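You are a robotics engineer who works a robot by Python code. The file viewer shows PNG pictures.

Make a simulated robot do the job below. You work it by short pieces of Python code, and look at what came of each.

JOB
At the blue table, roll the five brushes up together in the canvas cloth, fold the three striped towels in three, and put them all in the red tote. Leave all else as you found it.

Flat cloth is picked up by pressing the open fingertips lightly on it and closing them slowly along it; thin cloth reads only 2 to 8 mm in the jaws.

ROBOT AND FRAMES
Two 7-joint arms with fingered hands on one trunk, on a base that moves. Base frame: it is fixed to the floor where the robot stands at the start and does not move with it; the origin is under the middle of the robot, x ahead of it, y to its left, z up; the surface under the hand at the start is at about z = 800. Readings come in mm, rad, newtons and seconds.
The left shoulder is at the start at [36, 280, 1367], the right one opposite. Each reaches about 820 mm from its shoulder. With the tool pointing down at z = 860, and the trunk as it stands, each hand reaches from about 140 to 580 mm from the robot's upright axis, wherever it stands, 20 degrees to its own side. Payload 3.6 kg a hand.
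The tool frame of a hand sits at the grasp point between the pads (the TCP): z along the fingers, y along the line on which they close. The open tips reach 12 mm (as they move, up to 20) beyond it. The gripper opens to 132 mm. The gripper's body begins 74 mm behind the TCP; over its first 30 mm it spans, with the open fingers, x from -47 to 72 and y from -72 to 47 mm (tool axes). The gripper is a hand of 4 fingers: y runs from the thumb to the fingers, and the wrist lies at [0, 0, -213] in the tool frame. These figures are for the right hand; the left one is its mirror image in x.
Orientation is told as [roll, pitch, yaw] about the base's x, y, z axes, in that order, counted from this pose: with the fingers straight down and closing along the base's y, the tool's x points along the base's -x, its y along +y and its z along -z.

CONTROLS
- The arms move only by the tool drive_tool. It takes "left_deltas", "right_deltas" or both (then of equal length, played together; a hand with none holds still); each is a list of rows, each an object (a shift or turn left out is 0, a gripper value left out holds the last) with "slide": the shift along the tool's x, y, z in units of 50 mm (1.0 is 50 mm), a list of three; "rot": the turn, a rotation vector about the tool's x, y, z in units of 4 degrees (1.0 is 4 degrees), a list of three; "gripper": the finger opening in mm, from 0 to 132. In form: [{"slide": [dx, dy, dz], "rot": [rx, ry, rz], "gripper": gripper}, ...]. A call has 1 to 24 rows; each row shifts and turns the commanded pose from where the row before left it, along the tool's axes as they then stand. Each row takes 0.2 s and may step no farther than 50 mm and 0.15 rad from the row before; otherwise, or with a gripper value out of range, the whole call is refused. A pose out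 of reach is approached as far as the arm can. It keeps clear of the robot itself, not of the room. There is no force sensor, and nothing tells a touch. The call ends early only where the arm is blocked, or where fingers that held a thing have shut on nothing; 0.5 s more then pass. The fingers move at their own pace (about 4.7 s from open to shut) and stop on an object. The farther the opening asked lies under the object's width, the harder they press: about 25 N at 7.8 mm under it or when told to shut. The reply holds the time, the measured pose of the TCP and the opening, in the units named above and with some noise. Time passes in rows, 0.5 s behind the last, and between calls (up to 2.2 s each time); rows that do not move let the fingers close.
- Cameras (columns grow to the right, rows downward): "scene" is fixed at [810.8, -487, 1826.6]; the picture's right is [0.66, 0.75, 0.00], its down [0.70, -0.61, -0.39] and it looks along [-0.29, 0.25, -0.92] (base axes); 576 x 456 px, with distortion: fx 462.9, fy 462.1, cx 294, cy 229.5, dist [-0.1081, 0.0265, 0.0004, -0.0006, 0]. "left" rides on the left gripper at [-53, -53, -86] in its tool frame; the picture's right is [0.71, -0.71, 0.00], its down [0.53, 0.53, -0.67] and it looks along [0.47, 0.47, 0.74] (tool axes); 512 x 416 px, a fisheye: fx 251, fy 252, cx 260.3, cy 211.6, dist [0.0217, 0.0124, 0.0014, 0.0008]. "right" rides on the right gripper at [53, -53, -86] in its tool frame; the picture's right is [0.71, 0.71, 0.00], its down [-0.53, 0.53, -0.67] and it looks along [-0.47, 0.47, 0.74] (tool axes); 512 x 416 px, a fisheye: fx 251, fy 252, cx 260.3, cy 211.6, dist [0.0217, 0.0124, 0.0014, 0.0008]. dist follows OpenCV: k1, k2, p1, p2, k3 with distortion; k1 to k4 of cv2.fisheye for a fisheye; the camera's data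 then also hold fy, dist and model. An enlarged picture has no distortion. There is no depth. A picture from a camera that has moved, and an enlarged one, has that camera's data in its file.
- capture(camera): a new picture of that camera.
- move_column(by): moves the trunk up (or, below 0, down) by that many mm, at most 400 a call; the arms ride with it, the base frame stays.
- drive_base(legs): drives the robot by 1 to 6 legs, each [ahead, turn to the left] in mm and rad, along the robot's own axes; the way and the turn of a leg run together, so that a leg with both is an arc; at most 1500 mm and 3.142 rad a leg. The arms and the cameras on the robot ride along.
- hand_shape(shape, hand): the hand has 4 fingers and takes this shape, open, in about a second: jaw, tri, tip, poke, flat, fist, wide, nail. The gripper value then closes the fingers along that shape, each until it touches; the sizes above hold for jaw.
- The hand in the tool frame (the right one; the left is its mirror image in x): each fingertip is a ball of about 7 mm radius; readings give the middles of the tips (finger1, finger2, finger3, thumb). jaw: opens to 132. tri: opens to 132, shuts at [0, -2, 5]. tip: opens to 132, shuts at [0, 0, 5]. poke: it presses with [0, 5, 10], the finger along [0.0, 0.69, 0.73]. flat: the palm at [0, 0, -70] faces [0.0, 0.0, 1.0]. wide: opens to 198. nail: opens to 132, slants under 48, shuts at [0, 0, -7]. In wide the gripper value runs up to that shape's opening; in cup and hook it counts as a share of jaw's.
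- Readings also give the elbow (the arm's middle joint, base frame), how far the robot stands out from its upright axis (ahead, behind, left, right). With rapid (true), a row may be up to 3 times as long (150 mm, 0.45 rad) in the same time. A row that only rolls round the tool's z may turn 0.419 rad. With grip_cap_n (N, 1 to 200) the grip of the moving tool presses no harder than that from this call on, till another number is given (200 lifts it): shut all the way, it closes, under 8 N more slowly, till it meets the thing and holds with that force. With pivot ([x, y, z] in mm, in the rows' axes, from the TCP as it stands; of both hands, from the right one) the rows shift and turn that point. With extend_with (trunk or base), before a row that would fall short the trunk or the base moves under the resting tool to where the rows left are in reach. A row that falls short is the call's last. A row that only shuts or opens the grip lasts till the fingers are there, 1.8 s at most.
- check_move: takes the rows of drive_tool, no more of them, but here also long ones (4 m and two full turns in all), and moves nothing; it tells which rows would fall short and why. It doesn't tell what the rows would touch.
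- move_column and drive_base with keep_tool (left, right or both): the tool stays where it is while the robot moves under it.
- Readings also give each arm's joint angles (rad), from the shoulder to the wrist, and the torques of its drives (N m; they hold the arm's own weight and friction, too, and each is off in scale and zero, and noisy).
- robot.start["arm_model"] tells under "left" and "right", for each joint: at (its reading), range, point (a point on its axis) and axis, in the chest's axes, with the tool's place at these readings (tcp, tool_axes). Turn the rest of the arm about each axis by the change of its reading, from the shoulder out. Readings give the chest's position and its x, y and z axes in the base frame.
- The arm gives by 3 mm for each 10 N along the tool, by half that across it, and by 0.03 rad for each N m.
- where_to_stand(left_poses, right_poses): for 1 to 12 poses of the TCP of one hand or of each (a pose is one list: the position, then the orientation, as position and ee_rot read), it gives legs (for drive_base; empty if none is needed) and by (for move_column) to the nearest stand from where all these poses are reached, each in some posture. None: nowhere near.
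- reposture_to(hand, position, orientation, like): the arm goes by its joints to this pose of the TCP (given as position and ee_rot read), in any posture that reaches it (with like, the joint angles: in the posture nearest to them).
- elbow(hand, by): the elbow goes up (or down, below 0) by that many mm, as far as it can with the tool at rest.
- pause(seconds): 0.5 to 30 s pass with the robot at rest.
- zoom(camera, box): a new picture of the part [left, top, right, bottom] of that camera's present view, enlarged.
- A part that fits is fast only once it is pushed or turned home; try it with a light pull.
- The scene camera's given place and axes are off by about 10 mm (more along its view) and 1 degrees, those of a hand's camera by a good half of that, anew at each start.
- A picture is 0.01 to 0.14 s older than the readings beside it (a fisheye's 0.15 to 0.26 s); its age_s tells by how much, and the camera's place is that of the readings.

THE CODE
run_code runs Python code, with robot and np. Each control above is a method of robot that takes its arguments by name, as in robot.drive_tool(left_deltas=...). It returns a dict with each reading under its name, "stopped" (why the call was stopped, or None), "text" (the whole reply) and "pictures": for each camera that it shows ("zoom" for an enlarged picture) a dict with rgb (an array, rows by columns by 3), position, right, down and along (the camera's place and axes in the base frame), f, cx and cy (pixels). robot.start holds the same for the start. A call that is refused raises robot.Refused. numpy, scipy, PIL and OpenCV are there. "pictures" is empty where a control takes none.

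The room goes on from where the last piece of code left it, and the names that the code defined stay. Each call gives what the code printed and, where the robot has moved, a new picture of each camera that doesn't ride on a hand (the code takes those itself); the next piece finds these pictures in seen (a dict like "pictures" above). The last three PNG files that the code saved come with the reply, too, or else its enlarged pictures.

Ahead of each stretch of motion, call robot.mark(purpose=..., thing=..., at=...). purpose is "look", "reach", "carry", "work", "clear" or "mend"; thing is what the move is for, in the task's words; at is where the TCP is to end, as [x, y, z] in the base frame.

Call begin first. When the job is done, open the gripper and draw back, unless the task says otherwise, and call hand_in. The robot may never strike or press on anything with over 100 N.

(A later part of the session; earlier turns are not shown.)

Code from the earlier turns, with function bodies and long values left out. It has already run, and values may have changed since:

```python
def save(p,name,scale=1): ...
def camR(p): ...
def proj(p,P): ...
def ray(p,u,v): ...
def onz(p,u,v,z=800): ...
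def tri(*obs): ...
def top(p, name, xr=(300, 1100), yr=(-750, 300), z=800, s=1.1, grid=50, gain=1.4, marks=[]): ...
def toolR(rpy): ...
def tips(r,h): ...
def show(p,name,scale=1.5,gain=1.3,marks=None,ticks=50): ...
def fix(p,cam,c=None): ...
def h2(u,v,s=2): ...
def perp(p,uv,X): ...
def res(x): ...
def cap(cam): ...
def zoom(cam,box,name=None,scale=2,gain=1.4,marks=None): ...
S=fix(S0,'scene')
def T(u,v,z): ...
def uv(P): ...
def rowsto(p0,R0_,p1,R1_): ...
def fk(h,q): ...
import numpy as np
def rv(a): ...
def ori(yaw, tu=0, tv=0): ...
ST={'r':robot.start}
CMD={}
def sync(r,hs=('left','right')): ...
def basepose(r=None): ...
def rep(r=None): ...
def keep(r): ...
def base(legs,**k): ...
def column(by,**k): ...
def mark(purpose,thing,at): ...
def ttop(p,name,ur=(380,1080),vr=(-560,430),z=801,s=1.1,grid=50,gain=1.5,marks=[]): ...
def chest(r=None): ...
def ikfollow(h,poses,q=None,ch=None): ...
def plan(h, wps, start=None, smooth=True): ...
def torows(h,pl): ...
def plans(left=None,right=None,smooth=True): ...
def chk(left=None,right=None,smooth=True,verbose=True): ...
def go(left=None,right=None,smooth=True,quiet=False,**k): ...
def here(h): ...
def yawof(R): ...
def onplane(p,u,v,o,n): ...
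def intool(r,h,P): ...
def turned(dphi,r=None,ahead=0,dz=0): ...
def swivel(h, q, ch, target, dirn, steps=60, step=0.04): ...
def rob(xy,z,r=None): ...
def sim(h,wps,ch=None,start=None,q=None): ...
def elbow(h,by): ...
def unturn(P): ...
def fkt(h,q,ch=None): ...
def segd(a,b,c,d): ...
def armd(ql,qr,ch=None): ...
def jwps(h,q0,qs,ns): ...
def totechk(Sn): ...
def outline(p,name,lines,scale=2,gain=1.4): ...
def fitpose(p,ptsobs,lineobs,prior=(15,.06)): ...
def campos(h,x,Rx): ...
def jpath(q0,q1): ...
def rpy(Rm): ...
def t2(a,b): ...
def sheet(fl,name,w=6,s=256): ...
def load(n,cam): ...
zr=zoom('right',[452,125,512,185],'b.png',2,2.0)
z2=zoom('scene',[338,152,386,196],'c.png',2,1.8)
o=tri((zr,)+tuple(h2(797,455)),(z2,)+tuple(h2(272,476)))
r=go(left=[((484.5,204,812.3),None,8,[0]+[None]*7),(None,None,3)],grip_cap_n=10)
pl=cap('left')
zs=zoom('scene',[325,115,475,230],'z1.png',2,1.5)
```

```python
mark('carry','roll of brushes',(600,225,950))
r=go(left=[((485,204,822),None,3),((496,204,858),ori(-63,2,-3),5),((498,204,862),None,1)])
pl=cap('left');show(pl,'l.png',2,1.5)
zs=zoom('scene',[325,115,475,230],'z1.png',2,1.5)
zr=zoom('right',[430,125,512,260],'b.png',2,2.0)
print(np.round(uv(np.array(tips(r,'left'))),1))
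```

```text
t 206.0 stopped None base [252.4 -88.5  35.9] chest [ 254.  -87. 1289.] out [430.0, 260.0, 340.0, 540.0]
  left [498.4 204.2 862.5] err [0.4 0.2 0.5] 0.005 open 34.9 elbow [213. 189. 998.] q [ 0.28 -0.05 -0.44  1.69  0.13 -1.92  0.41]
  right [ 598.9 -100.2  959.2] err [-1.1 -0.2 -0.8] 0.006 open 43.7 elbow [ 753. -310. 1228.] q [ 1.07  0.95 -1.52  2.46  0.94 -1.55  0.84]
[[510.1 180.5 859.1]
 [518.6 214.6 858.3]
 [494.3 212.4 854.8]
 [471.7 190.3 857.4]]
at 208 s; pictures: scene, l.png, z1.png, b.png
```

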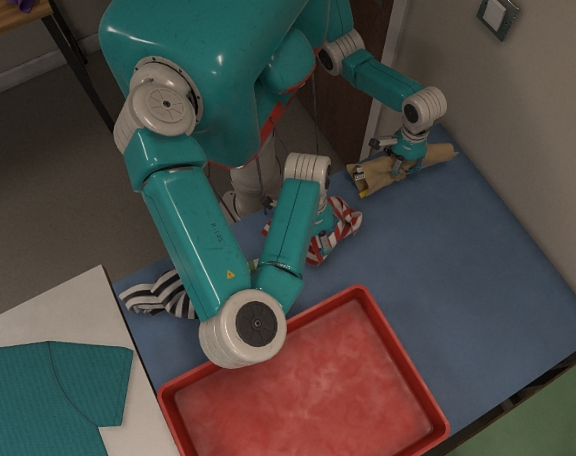

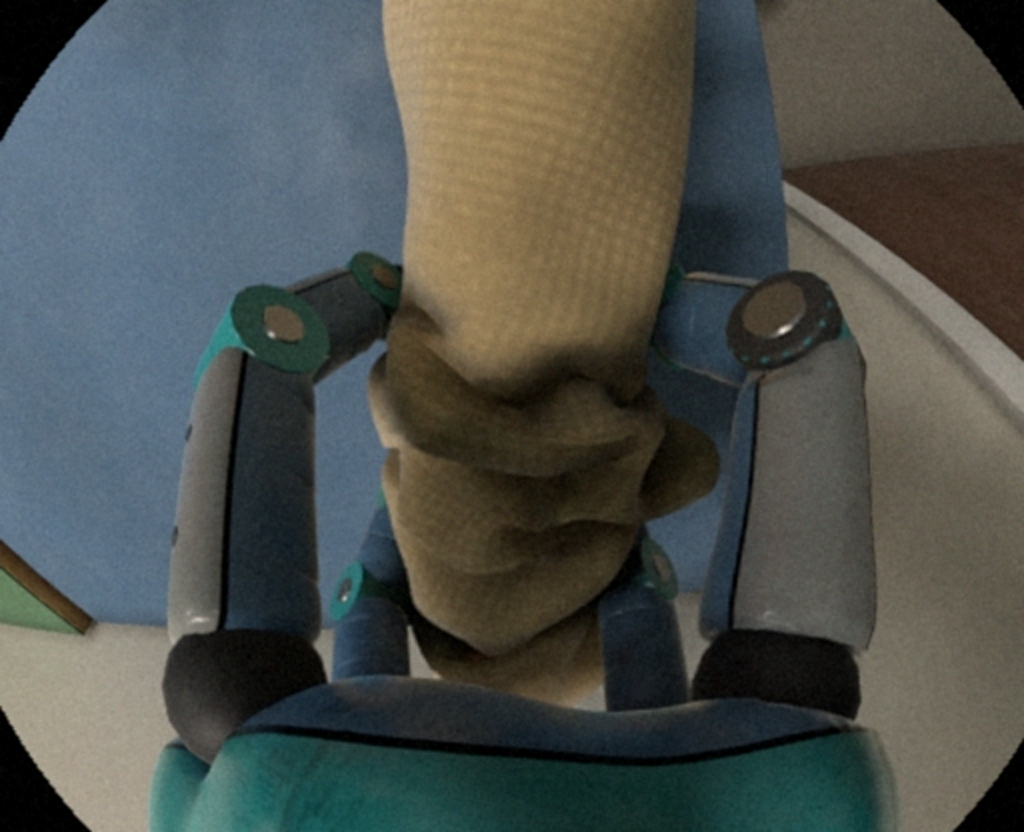

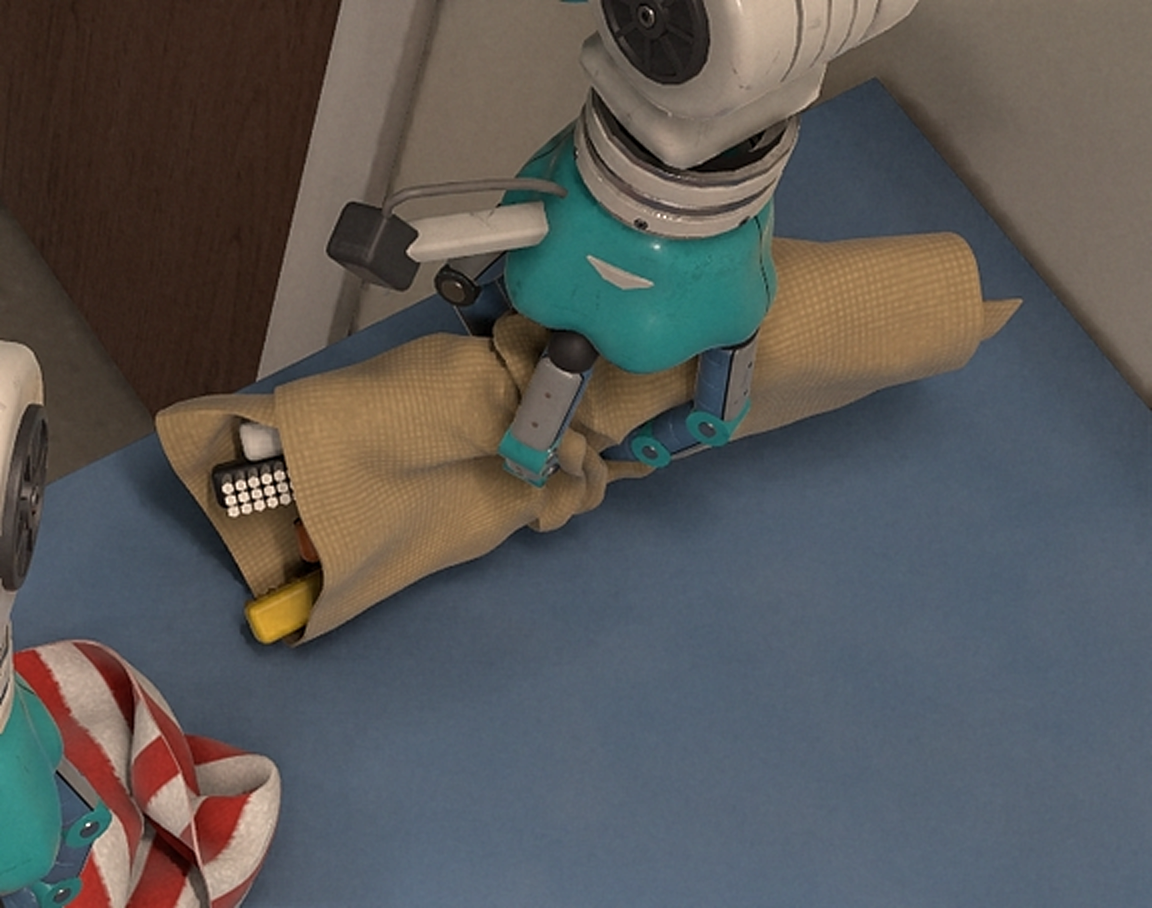

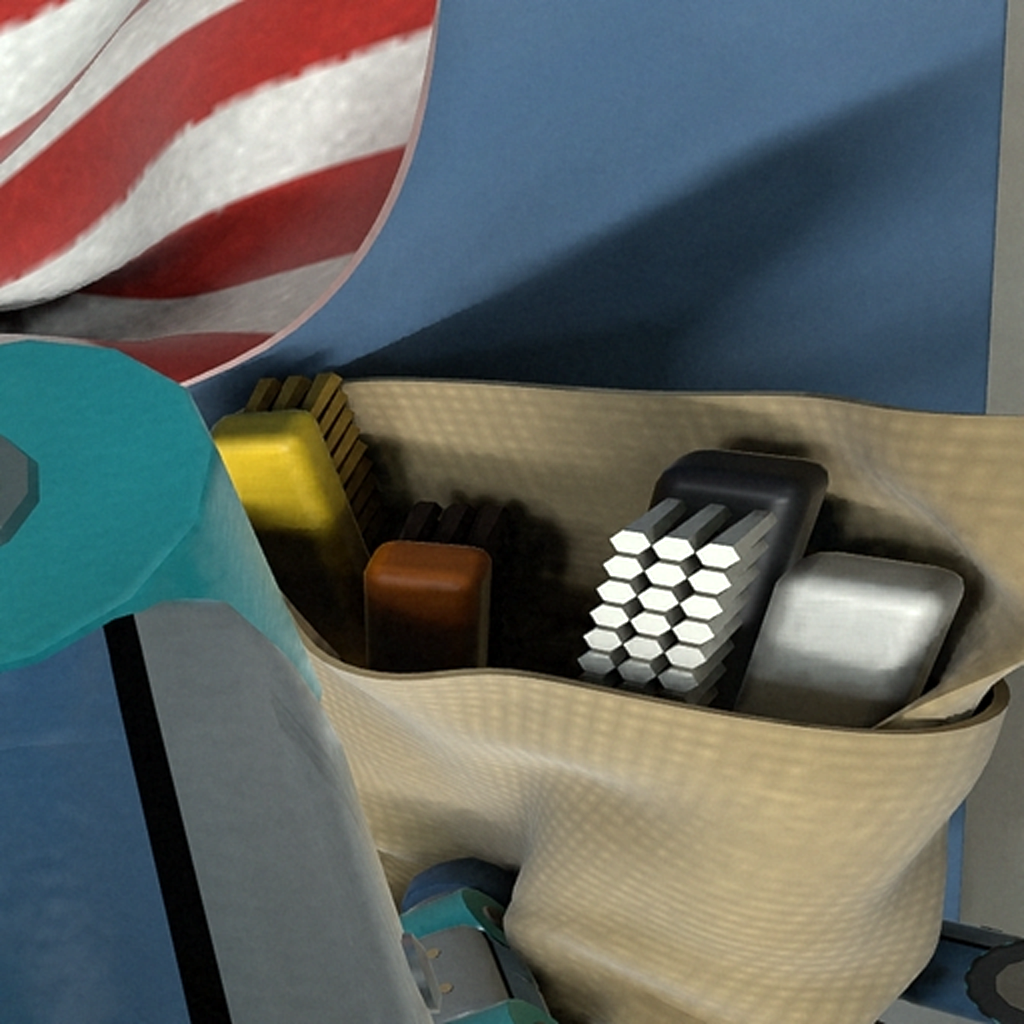

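```python
z2=zoom('scene',[338,158,392,204],'c.png',2,1.8)
for n,a,b in [('yellow',(256,622),(265,430)),('black',(214,487),(745,470)),('white',(243,442),(885,590)),('orange',(303,540),(428,565)),('blackbristle',(232,512),(630,540))]:
    o=tri((zs,)+tuple(h2(*a)),(zr,)+tuple(h2(*b)));print(n,np.round(uv(o[0])),o[1])
pl=cap('left');show(pl,'l.png',2,1.5)
zoom('scene',[400,130,470,190],'a.png',2,1.8)
```

```text
yellow [505.  87. 823.] [2.4, 2.4]
black [469.  87. 860.] [1.1, 1.1]
white [467.  97. 877.] [0.6, 0.6]
orange [496. 107. 845.] [2.9, 2.9]
blackbristle [483.  85. 867.] [1.3, 1.3]
at 209 s; pictures: c.png, l.png, a.png
```

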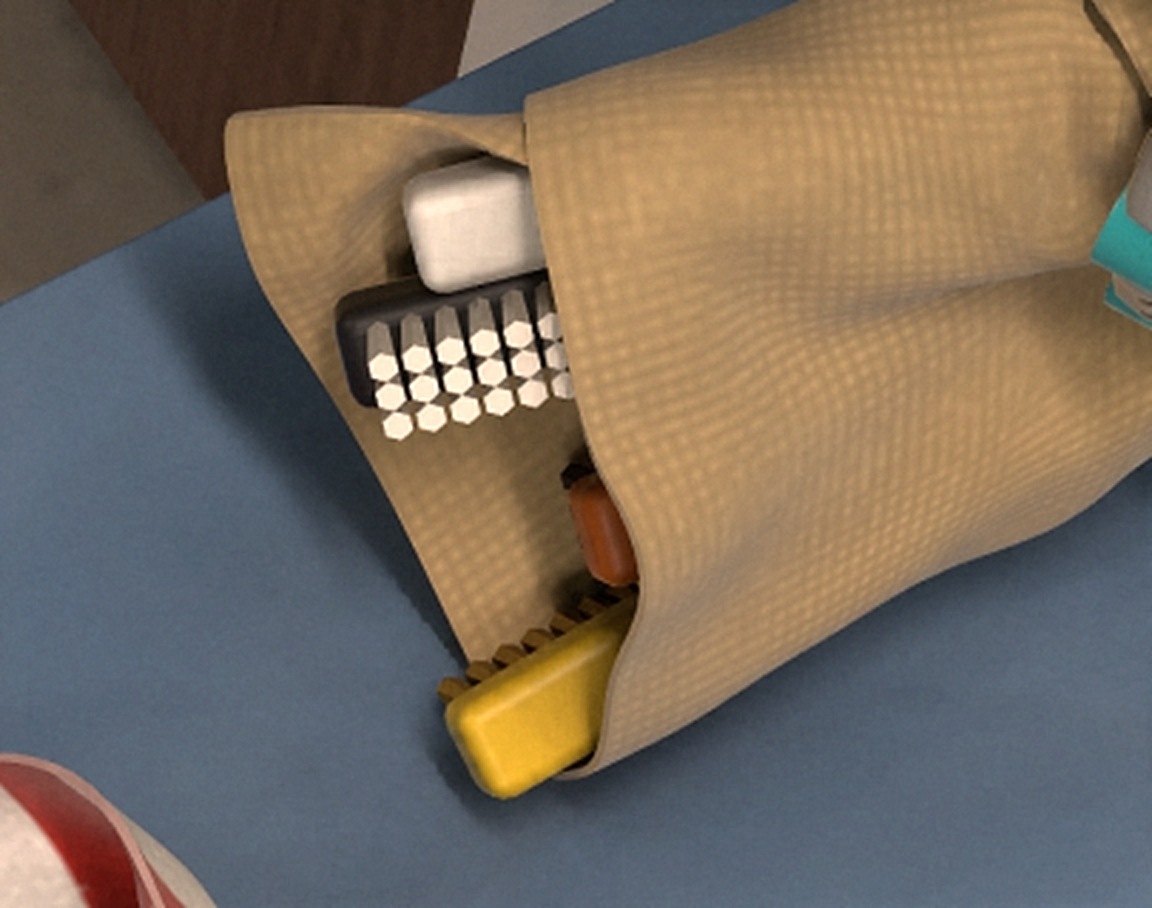

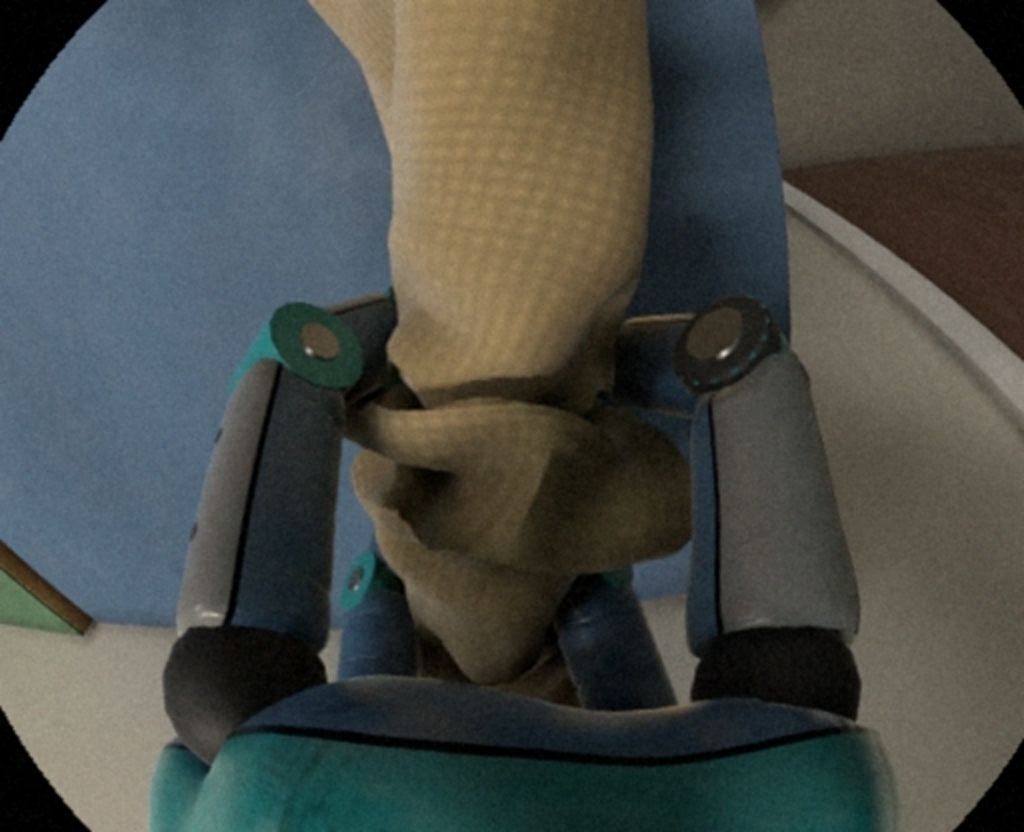

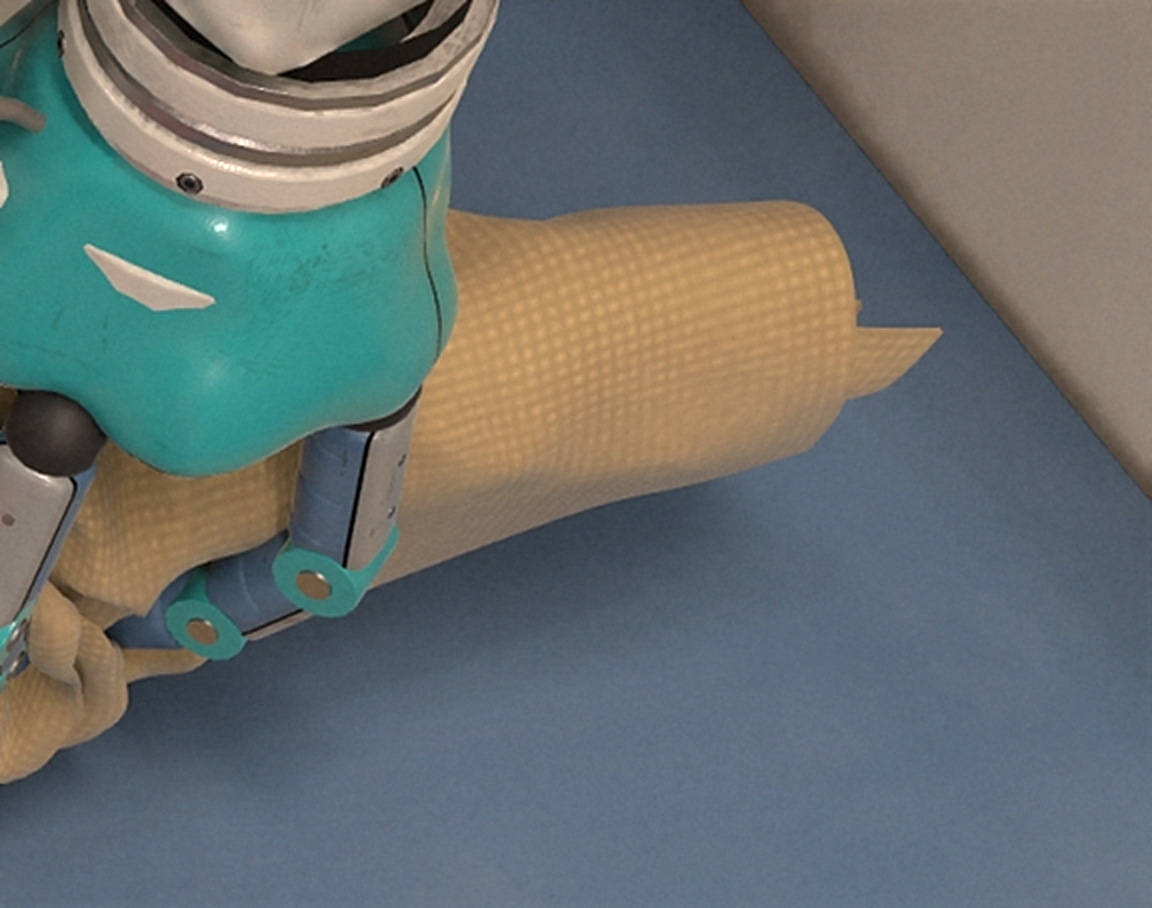

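```python
def orr(yaw,up=0,fwd=0):
    ps_=np.radians(yaw+135);a=np.array([np.cos(ps_),np.sin(ps_)]);n=np.array([np.sin(ps_),-np.cos(ps_)]);t=-up*a+fwd*n
    return ori(yaw,t[0],t[1])
w1=[((520,200,905),orr(-62,12,5),4),((600,170,985),orr(-45,14,14),7)]
q1,s1=sim('left',w1)
chk(left=w1)
for dphi in (-75,-81,-88):
    ch,f,M=turned(dphi);st_=[f(s1[0]),M@s1[1]];print(dphi,'after turn',np.round(uv(st_[0])),'right',np.round(uv(f(CMD['right'][0]))),'relbow',np.round(uv(f(np.array(ST['r']['right_elbow'])))))
    sim('left',[((800,-215,975),orr(-85,14,18),8),((940,-205,900),orr(-48,14,20),8),((950,-205,850),orr(-45,12,22),3),((935,-205,828),orr(-45,6,20),3)],ch=ch,start=st_,q=q1)
```

```text
left [520 200 905] q [ 0.4  -0.09 -0.31  1.64  0.31 -2.01  0.43] elbow [ 247.  200. 1014.] maxv 200 err 3.3
    left [600 170 985] q [ 0.56 -0.22 -0.25  1.63  0.28 -1.96  0.77] elbow [ 300.  181. 1044.] maxv 204 err 2.2
left rows 11 max step 19.8 rot 0.050 model: q [ 0.56 -0.22 -0.25  1.63  0.28 -1.96  0.77] elbow [ 300.  181. 1044.] max v 204 min z 1001 err 3.3
['every row is in reach']
-75 after turn [ 594. -294.  985.] right [ 333. -364.  960.] relbow [ 170. -566. 1228.]
    left [ 800 -215  975] q [ 0.58 -0.    0.11  1.58  0.21 -1.79  0.92] elbow [ 592.   42. 1044.] maxv 42 err 0.1
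    left [ 940 -205  900] q [ 0.78  0.07  0.28  0.95 -0.05 -1.27  1.37] elbow [ 638.   22. 1087.] maxv 41 err 0.0
    left [ 950 -205  850] q [ 0.84  0.08  0.26  0.66 -0.12 -1.03  1.48] elbow [ 648.   14. 1103.] maxv 20 err 0.0
    left [ 935 -205  828] q [ 0.95  0.09  0.23  0.39 -0.19 -0.98  1.58] elbow [ 659.   -6. 1131.] maxv 7 err 0.0
-81 after turn [ 567. -324.  985.] right [ 301. -366.  960.] relbow [ 118. -550. 1228.]
    left [ 800 -215  975] q [ 0.5   0.03  0.17  1.71  0.21 -1.85  0.94] elbow [ 598.   37. 1029.] maxv 37 err 0.1
    left [ 940 -205  900] q [ 0.65  0.09  0.34  1.16 -0.06 -1.36  1.35] elbow [ 638.   18. 1060.] maxv 36 err 0.0
    left [ 950 -205  850] q [ 0.68  0.09  0.33  0.94 -0.13 -1.16  1.45] elbow [ 642.   14. 1066.] maxv 17 err 0.0
    left [ 935 -205  828] q [ 0.72  0.09  0.3   0.8  -0.21 -1.17  1.52] elbow [ 644.    1. 1076.] maxv 9 err 0.0
-88 after turn [ 533. -355.  985.] right [ 263. -365.  960.] relbow [  59. -525. 1228.]
    left [ 800 -215  975] q [ 0.39  0.09  0.23  1.86  0.25 -1.9   0.98] elbow [ 610.   37. 1014.] maxv 37 err 1.3
    left [ 940 -205  900] q [ 0.52  0.13  0.41  1.36 -0.03 -1.45  1.36] elbow [ 641.   15. 1036.] maxv 35 err 0.0
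    left [ 950 -205  850] q [ 0.53  0.12  0.4   1.17 -0.11 -1.26  1.44] elbow [ 640.   13. 1037.] maxv 15 err 0.0
    left [ 935 -205  828] q [ 0.56  0.11  0.37  1.07 -0.2  -1.28  1.49] elbow [ 640.    2. 1043.] maxv 9 err 0.0
at 209 s; pictures: scene
```

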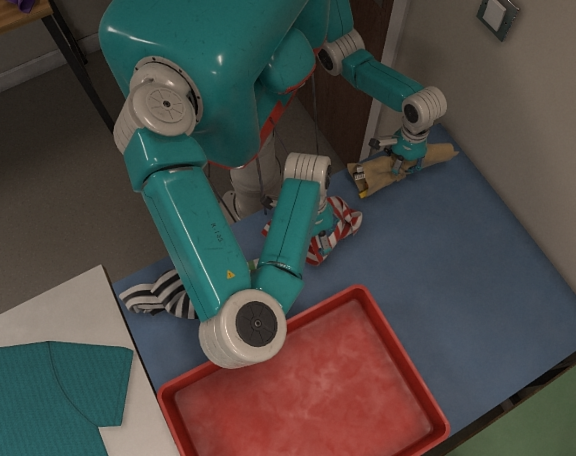

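```python
print(np.round(uv(onz(S,52,14,800))),np.round(uv(onz(S,118,135,0))))
mark('carry','roll of brushes',(940,-205,828))
w1=[((530,200,900),orr(-60,12,9),6),((610,170,985),orr(-45,14,17),8),((612,169,987),None,1)]
q1,s1=sim('left',w1)
r=go(left=w1)
ps=cap('scene');pr=cap('right');show(pr,'r.png',2,1.5)
c=proj(ps,T(612,150,970));print(c)
zs=zoom('scene',[350,140,510,270],'z1.png',2,1.5)
print(np.round(uv(np.array(tips(r,'left'))),1))
```

```text
[-546. -418.  800.] [-641. -442.    0.]
    left [530 200 900] q [ 0.37 -0.12 -0.27  1.65  0.28 -1.95  0.41] elbow [ 243.  189. 1011.] maxv 189 err 0.0
    left [610 170 985] q [ 0.54 -0.29 -0.19  1.63  0.19 -1.92  0.69] elbow [ 301.  162. 1044.] maxv 186 err 0.0
    left [612 169 987] q [ 0.54 -0.29 -0.19  1.62  0.19 -1.92  0.69] elbow [ 303.  162. 1045.] maxv 162 err 0.0
t 212.2 stopped None base [252.4 -88.5  35.9] chest [ 255.  -87. 1289.] out [490.0, 260.0, 350.0, 540.0]
  left [612.4 168.7 987.7] err [ 0.4 -0.3  0.7] 0.005 open 20.0 elbow [ 297.  212. 1045.] q [ 0.6  -0.12 -0.35  1.64  0.42 -1.87  0.89]
  right [ 599.  -100.1  959.2] err [-1.  -0.1 -0.8] 0.004 open 43.7 elbow [ 753. -310. 1228.] q [ 1.07  0.95 -1.52  2.46  0.94 -1.55  0.84]
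[419.375 189.587]
[[623.  157.5 990.5]
 [622.9 177.3 985.6]
 [616.2 165.1 983.4]
 [604.2 159.5 986.8]]
at 212 s; pictures: scene, r.png, z1.png
```

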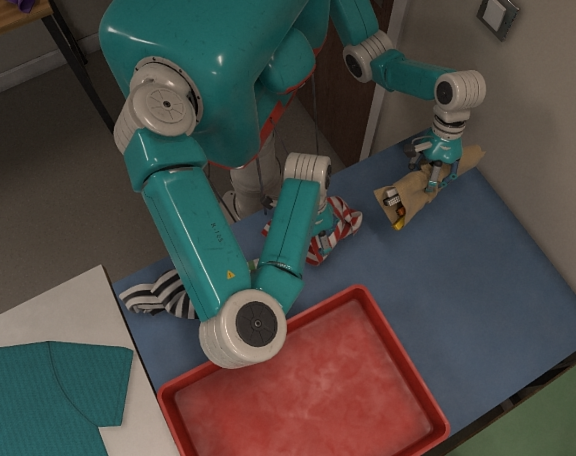

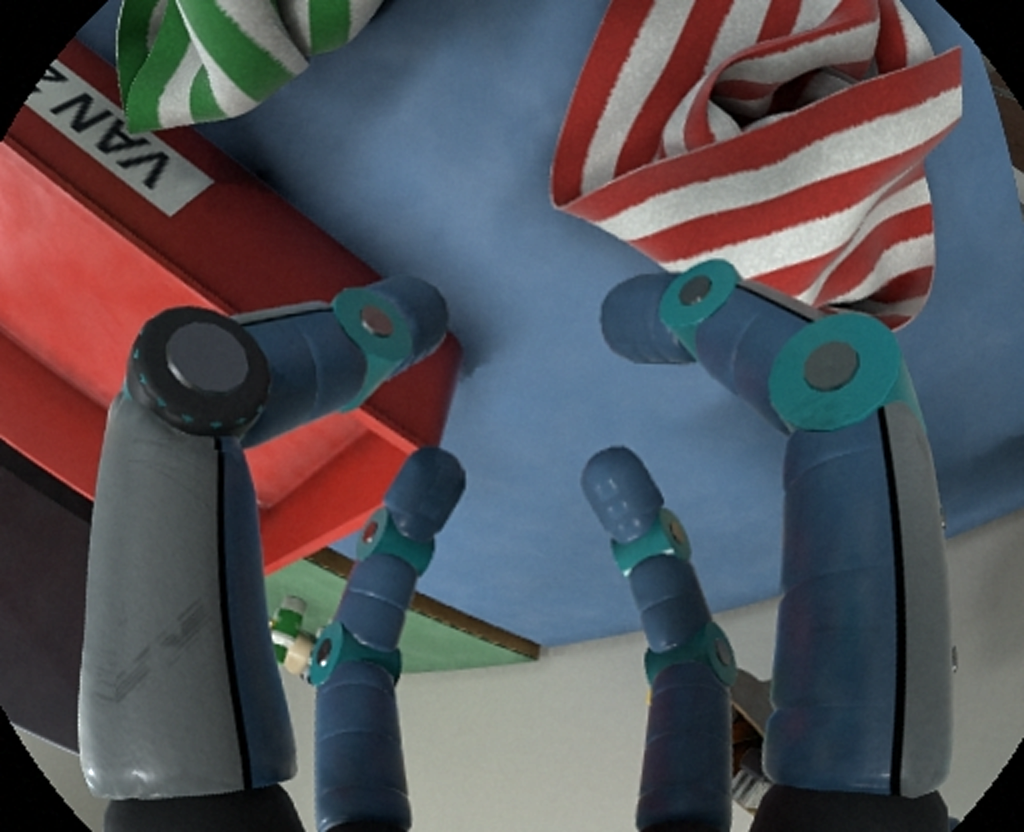

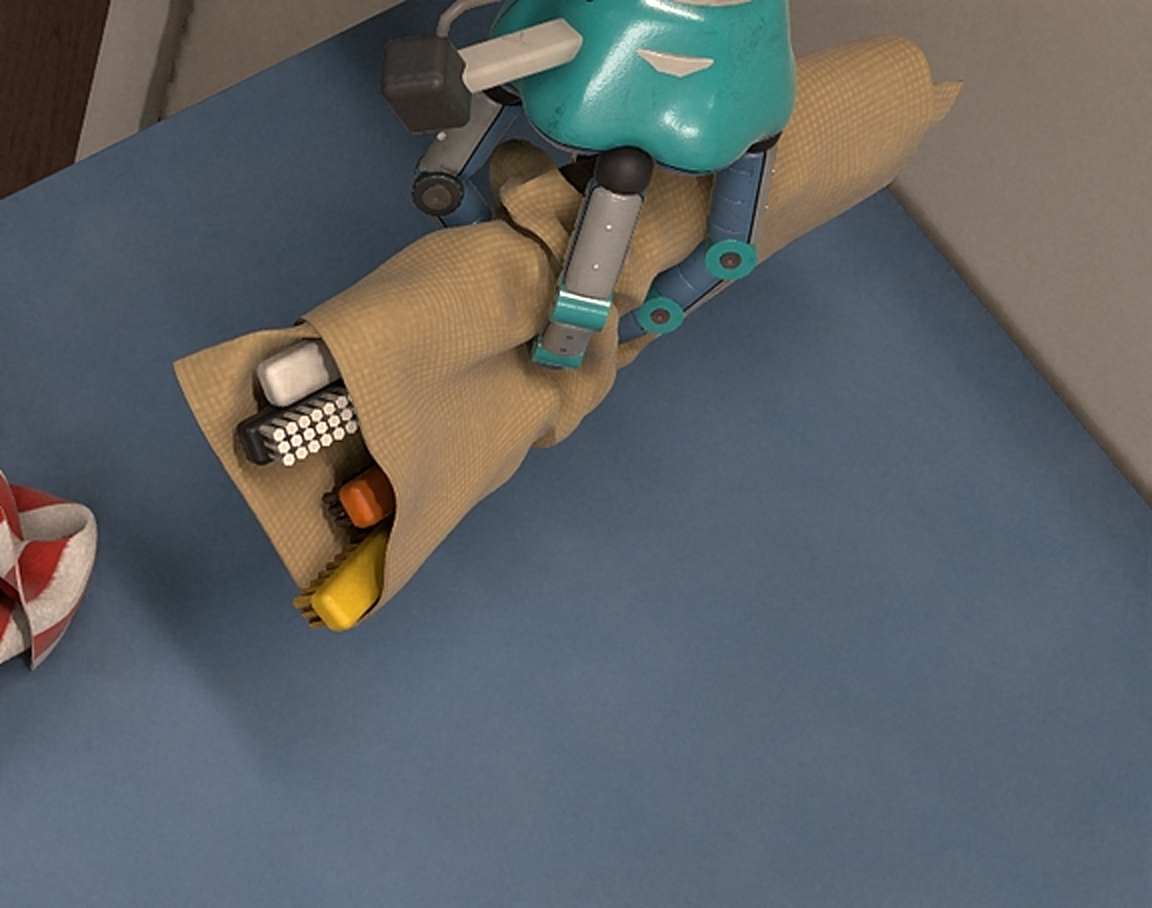

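```python
r=base([[0,-84]])
ps=cap('scene');show(ps,'s.png',2,1.3)
pl=cap('left');show(pl,'l.png',2,1.5)
pr=cap('right');show(pr,'r.png',2,1.5)
print(r['text'])
```

```text
t 224.5 stopped None base [304.9 -46.  -47.8] chest [ 307.  -48. 1290.] out [490.0, 250.0, 350.0, 550.0]
  left [ 598.  -376.9  986.9] err [0. 0. 0.] 0.000 open 19.8 elbow [ 616.  -55. 1048.] q [ 0.61 -0.09 -0.38  1.63  0.46 -1.85  0.93]
  right [ 328.9 -393.2  959. ] err [0. 0. 0.] 0.000 open 43.7 elbow [ 135. -566. 1229.] q [ 1.07  0.96 -1.52  2.46  0.94 -1.55  0.84]
time: 224.5
left_position: [503.1, -496.5, 986.9]
left_ee_rot: [0.038, -0.384, -2.468]
left_opening: 19.8
left_shape: jaw
left_fingertips: [[-15.4, -0.5, 3.2], [-0.4, 13.4, 3.0], [-3.3, -0.1, 6.0], [-0.4, -12.3, 0.6]]
left_joint angles: [0.611, -0.087, -0.382, 1.63, 0.459, -1.847, 0.929]
left_joint torques: [10.33, -2.43, 1.79, 4.48, 0.1, 0.05, 0.09]
left_elbow: [590.0, -185.9, 1048.1]
right_position: [236.8, -454.7, 959.0]
right_ee_rot: [0.0, -0.173, -1.683]
right_opening: 43.7
right_shape: jaw
right_fingertips: [[29.0, 0.1, 4.8], [0.0, 28.7, 4.8], [-28.9, -0.3, 4.9], [-0.1, -28.4, 5.4]]
right_joint angles: [1.07, 0.956, -1.522, 2.463, 0.937, -1.546, 0.84]
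right_joint torques: [9.25, 3.03, 5.12, 2.15, -0.08, -0.03, 0.08]
right_elbow: [10.0, -581.9, 1228.9]
trunk travel left (down, up): [-567.0, 109.0]
robot x, y, heading: [287.9, -110.4, -1.05]
stands out: [490.0, 250.0, 350.0, 550.0]
chest position: [289.4, -112.9, 1289.8]
chest axes: [[0.4994, -0.8663, -0.0056], [0.8664, 0.4994, 0.0002], [0.0027, -0.005, 1.0]]
at 226 s; pictures: scene, s.png, l.png, r.png
```

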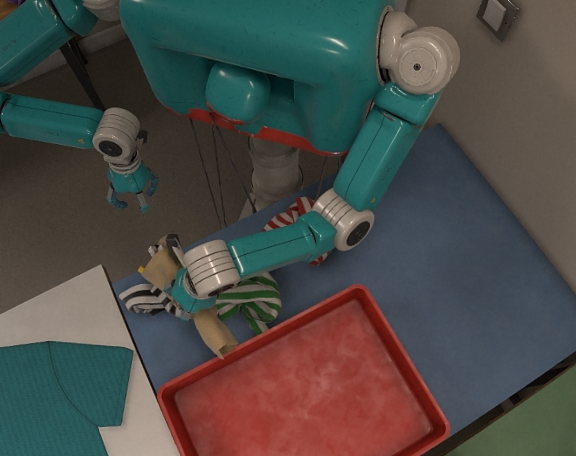

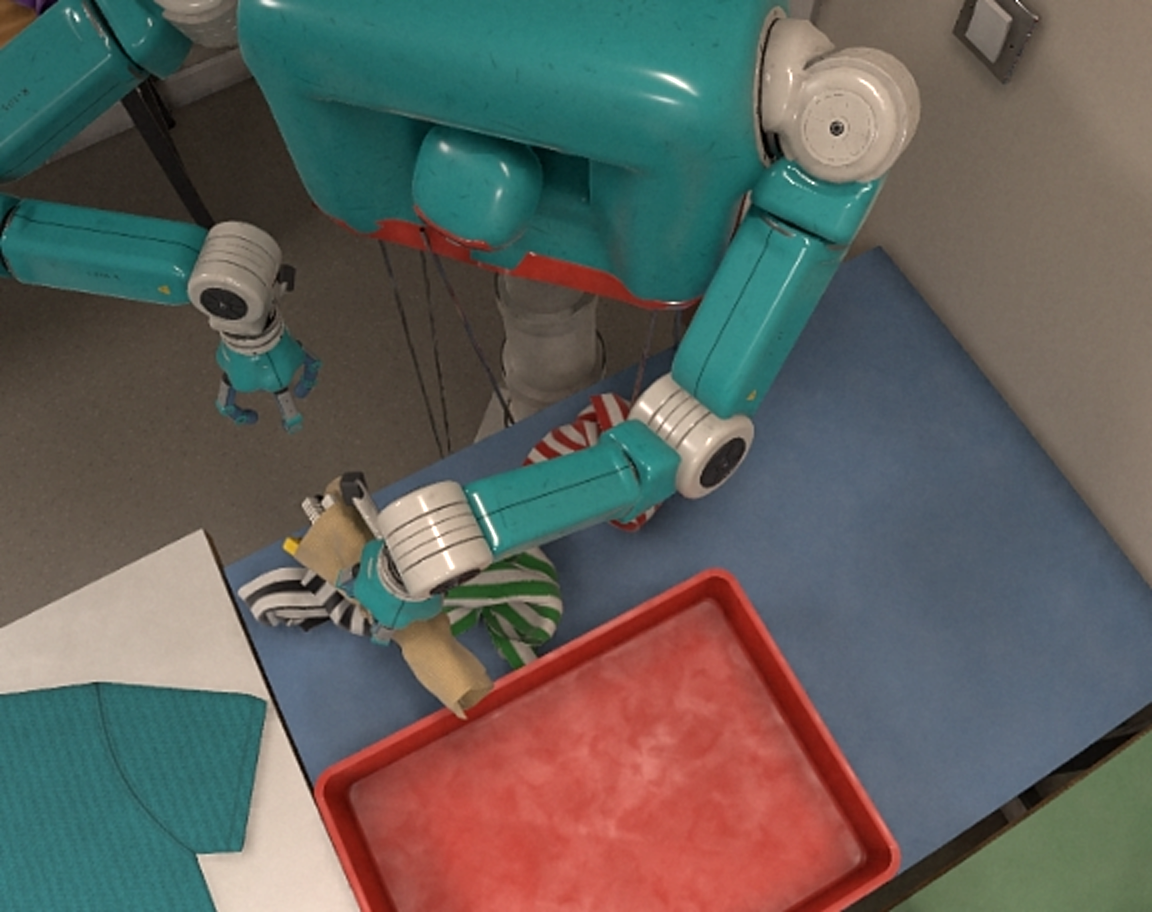

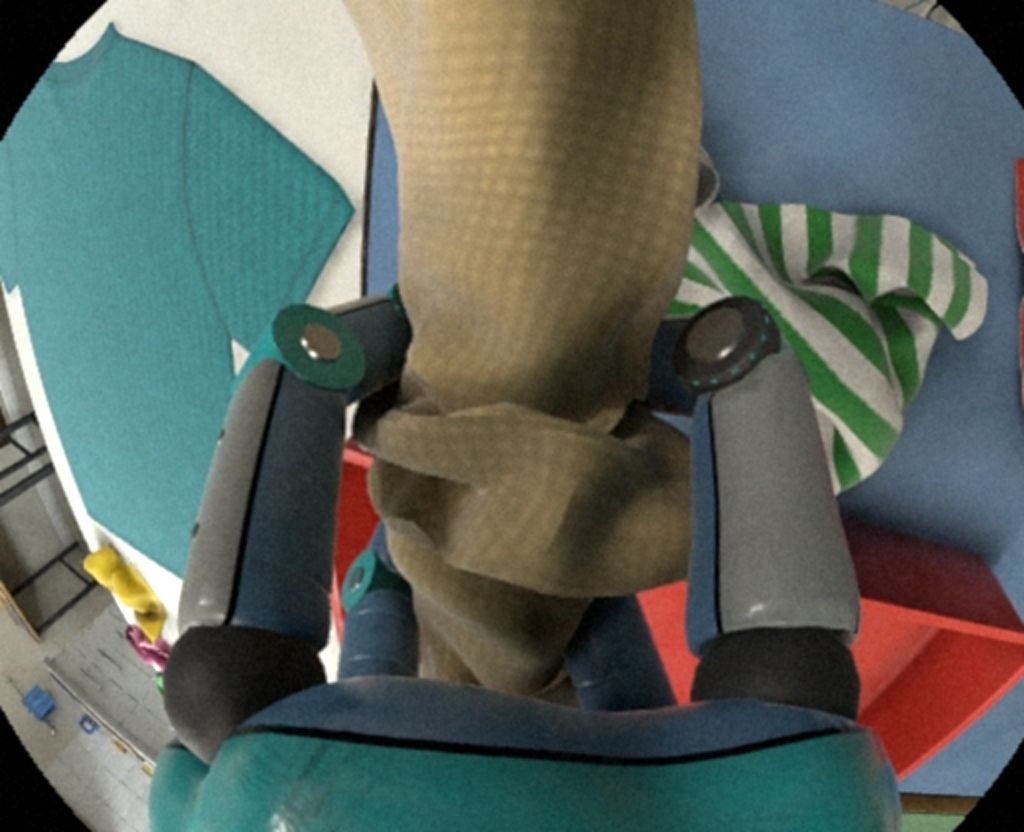

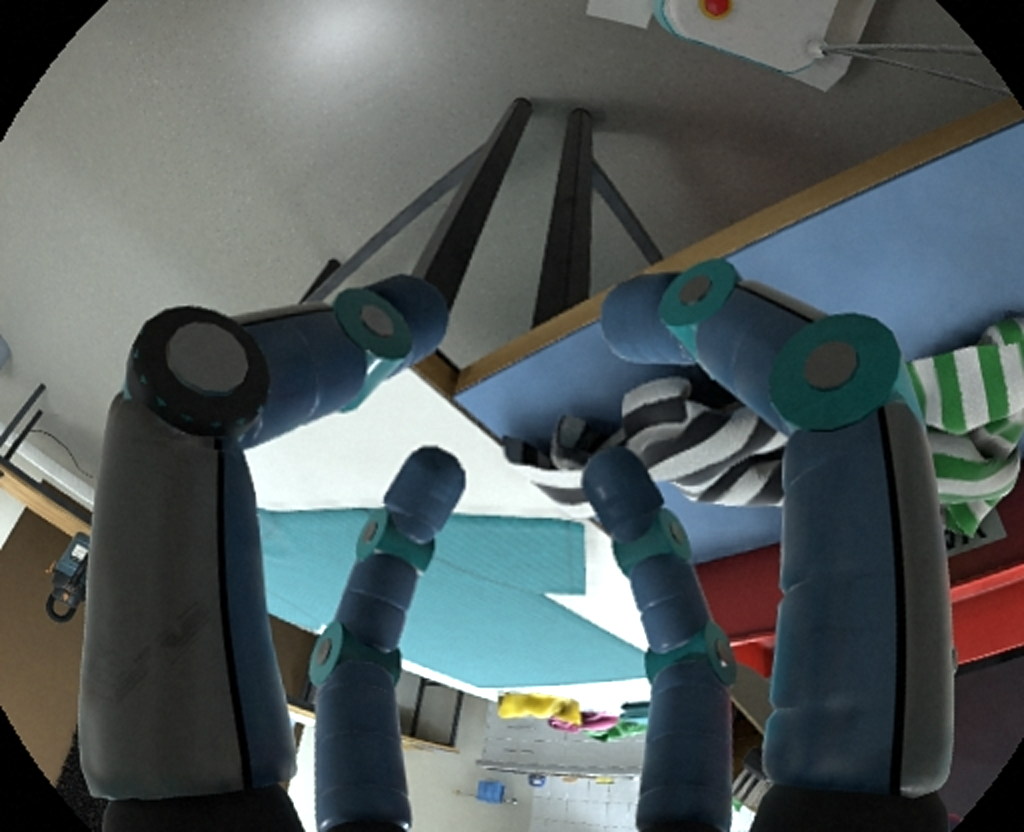

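```python
zs=zoom('scene',[120,220,270,370],'z1.png',2,1.5)
ttop(zs,'a.png',(440,780),(-480,-270),975,3.5,20,1.6)
print(yawof(CMD['left'][1]) if callable(yawof) else '')
w2=[((760,-300,985),orr(-100,14,18),7),((920,-230,935),orr(-55,14,18),8),((975,-215,875),orr(-45,12,20),4)]
q1,s1=sim('left',w2+[((965,-215,845),orr(-45,6,20),3),((950,-215,828),orr(-45,2,12),3)])
chk(left=w2+[((965,-215,845),orr(-45,6,20),3),((950,-215,828),orr(-45,2,12),2)])
```

```text
-129.0059838382872
    left [ 760 -300  985] q [ 0.49  0.11 -0.11  1.78  0.4  -1.85  1.07] elbow [ 660.    6. 1030.] maxv 6 err 0.0
    left [ 920 -230  935] q [ 0.47  0.17  0.14  1.56  0.14 -1.63  1.44] elbow [ 678.   28. 1031.] maxv 30 err 0.0
    left [ 975 -215  875] q [ 0.52  0.2   0.18  1.25  0.04 -1.38  1.54] elbow [ 691.   23. 1040.] maxv 28 err 0.0
    left [ 965 -215  845] q [ 0.54  0.17  0.13  1.14 -0.05 -1.36  1.6 ] elbow [ 688.   12. 1043.] maxv 19 err 0.0
    left [ 950 -215  828] q [ 0.62  0.18  0.15  0.98 -0.01 -1.42  1.58] elbow [ 699.   -6. 1059.] maxv 6 err 0.0
left rows 24 max step 27.2 rot 0.098 model: q [ 0.62  0.18  0.15  0.98 -0.01 -1.42  1.58] elbow [ 699.   -6. 1059.] max v 30 min z 1028 err 0.0
['every row is in reach']
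at 226 s; pictures: scene, z1.png, a.png
```

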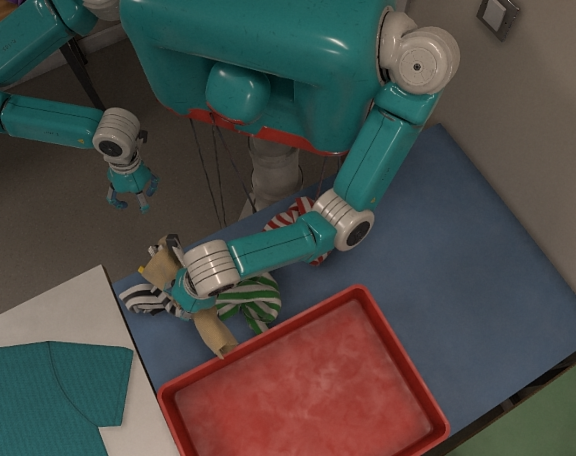

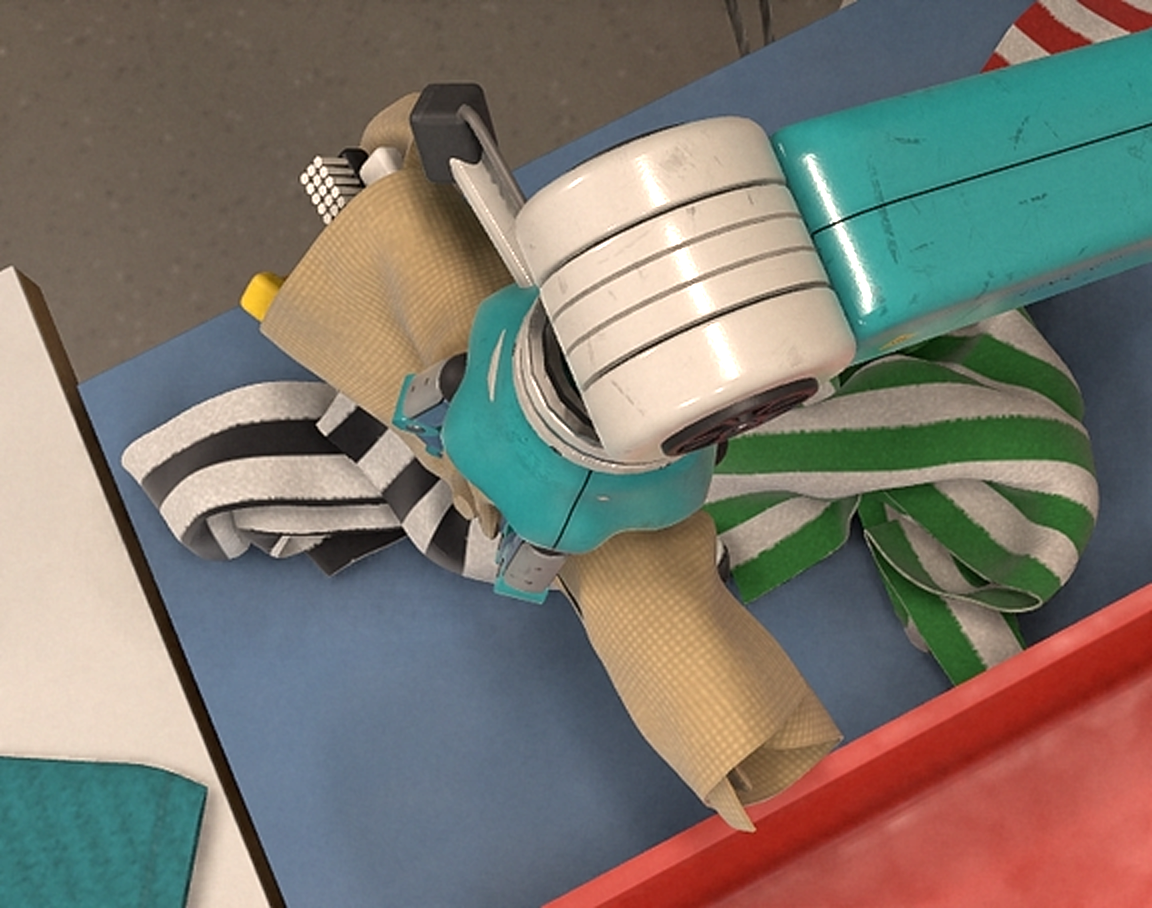

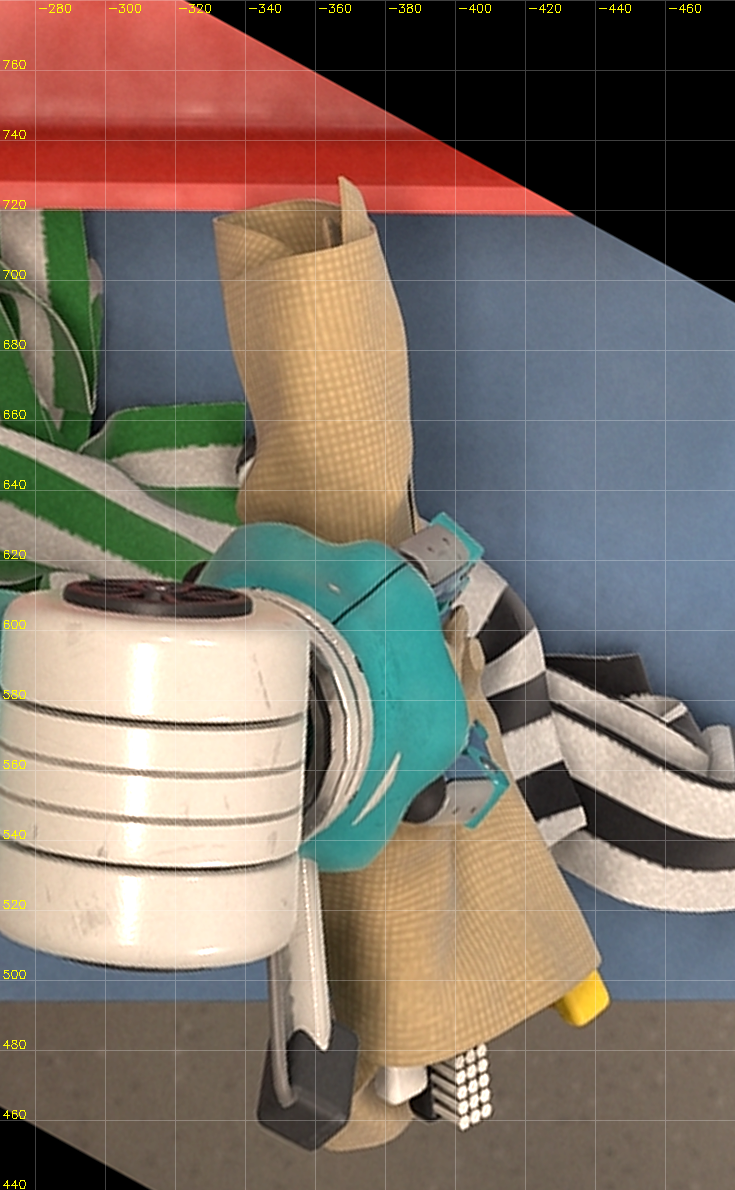

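```python
mark('carry','roll of brushes',(960,-228,830))
w2=[((760,-305,985),orr(-100,14,18),7),((920,-240,940),orr(-56,14,18),8),((975,-228,885),orr(-45,10,20),5),((977,-228,878),None,1)]
r=go(left=w2)
pl=cap('left');show(pl,'l.png',2,1.5)
zs=zoom('scene',[240,310,440,456],'z1.png',2,1.3)
```

```text
t 230.7 stopped None base [304.6 -45.7 -47.9] chest [ 305.  -46. 1289.] out [630.0, 250.0, 420.0, 550.0]
  left [ 976.5 -225.9  879.3] err [-0.5  2.1  1.3] 0.003 open 19.6 elbow [ 694.   10. 1049.] q [ 0.57  0.18  0.17  1.2  -0.   -1.4   1.56]
  right [ 327.3 -391.9  959.2] err [-1.6  1.4  0.2] 0.004 open 43.7 elbow [ 135. -565. 1229.] q [ 1.07  0.96 -1.52  2.46  0.94 -1.55  0.84]
at 231 s; pictures: scene, l.png, z1.png
```

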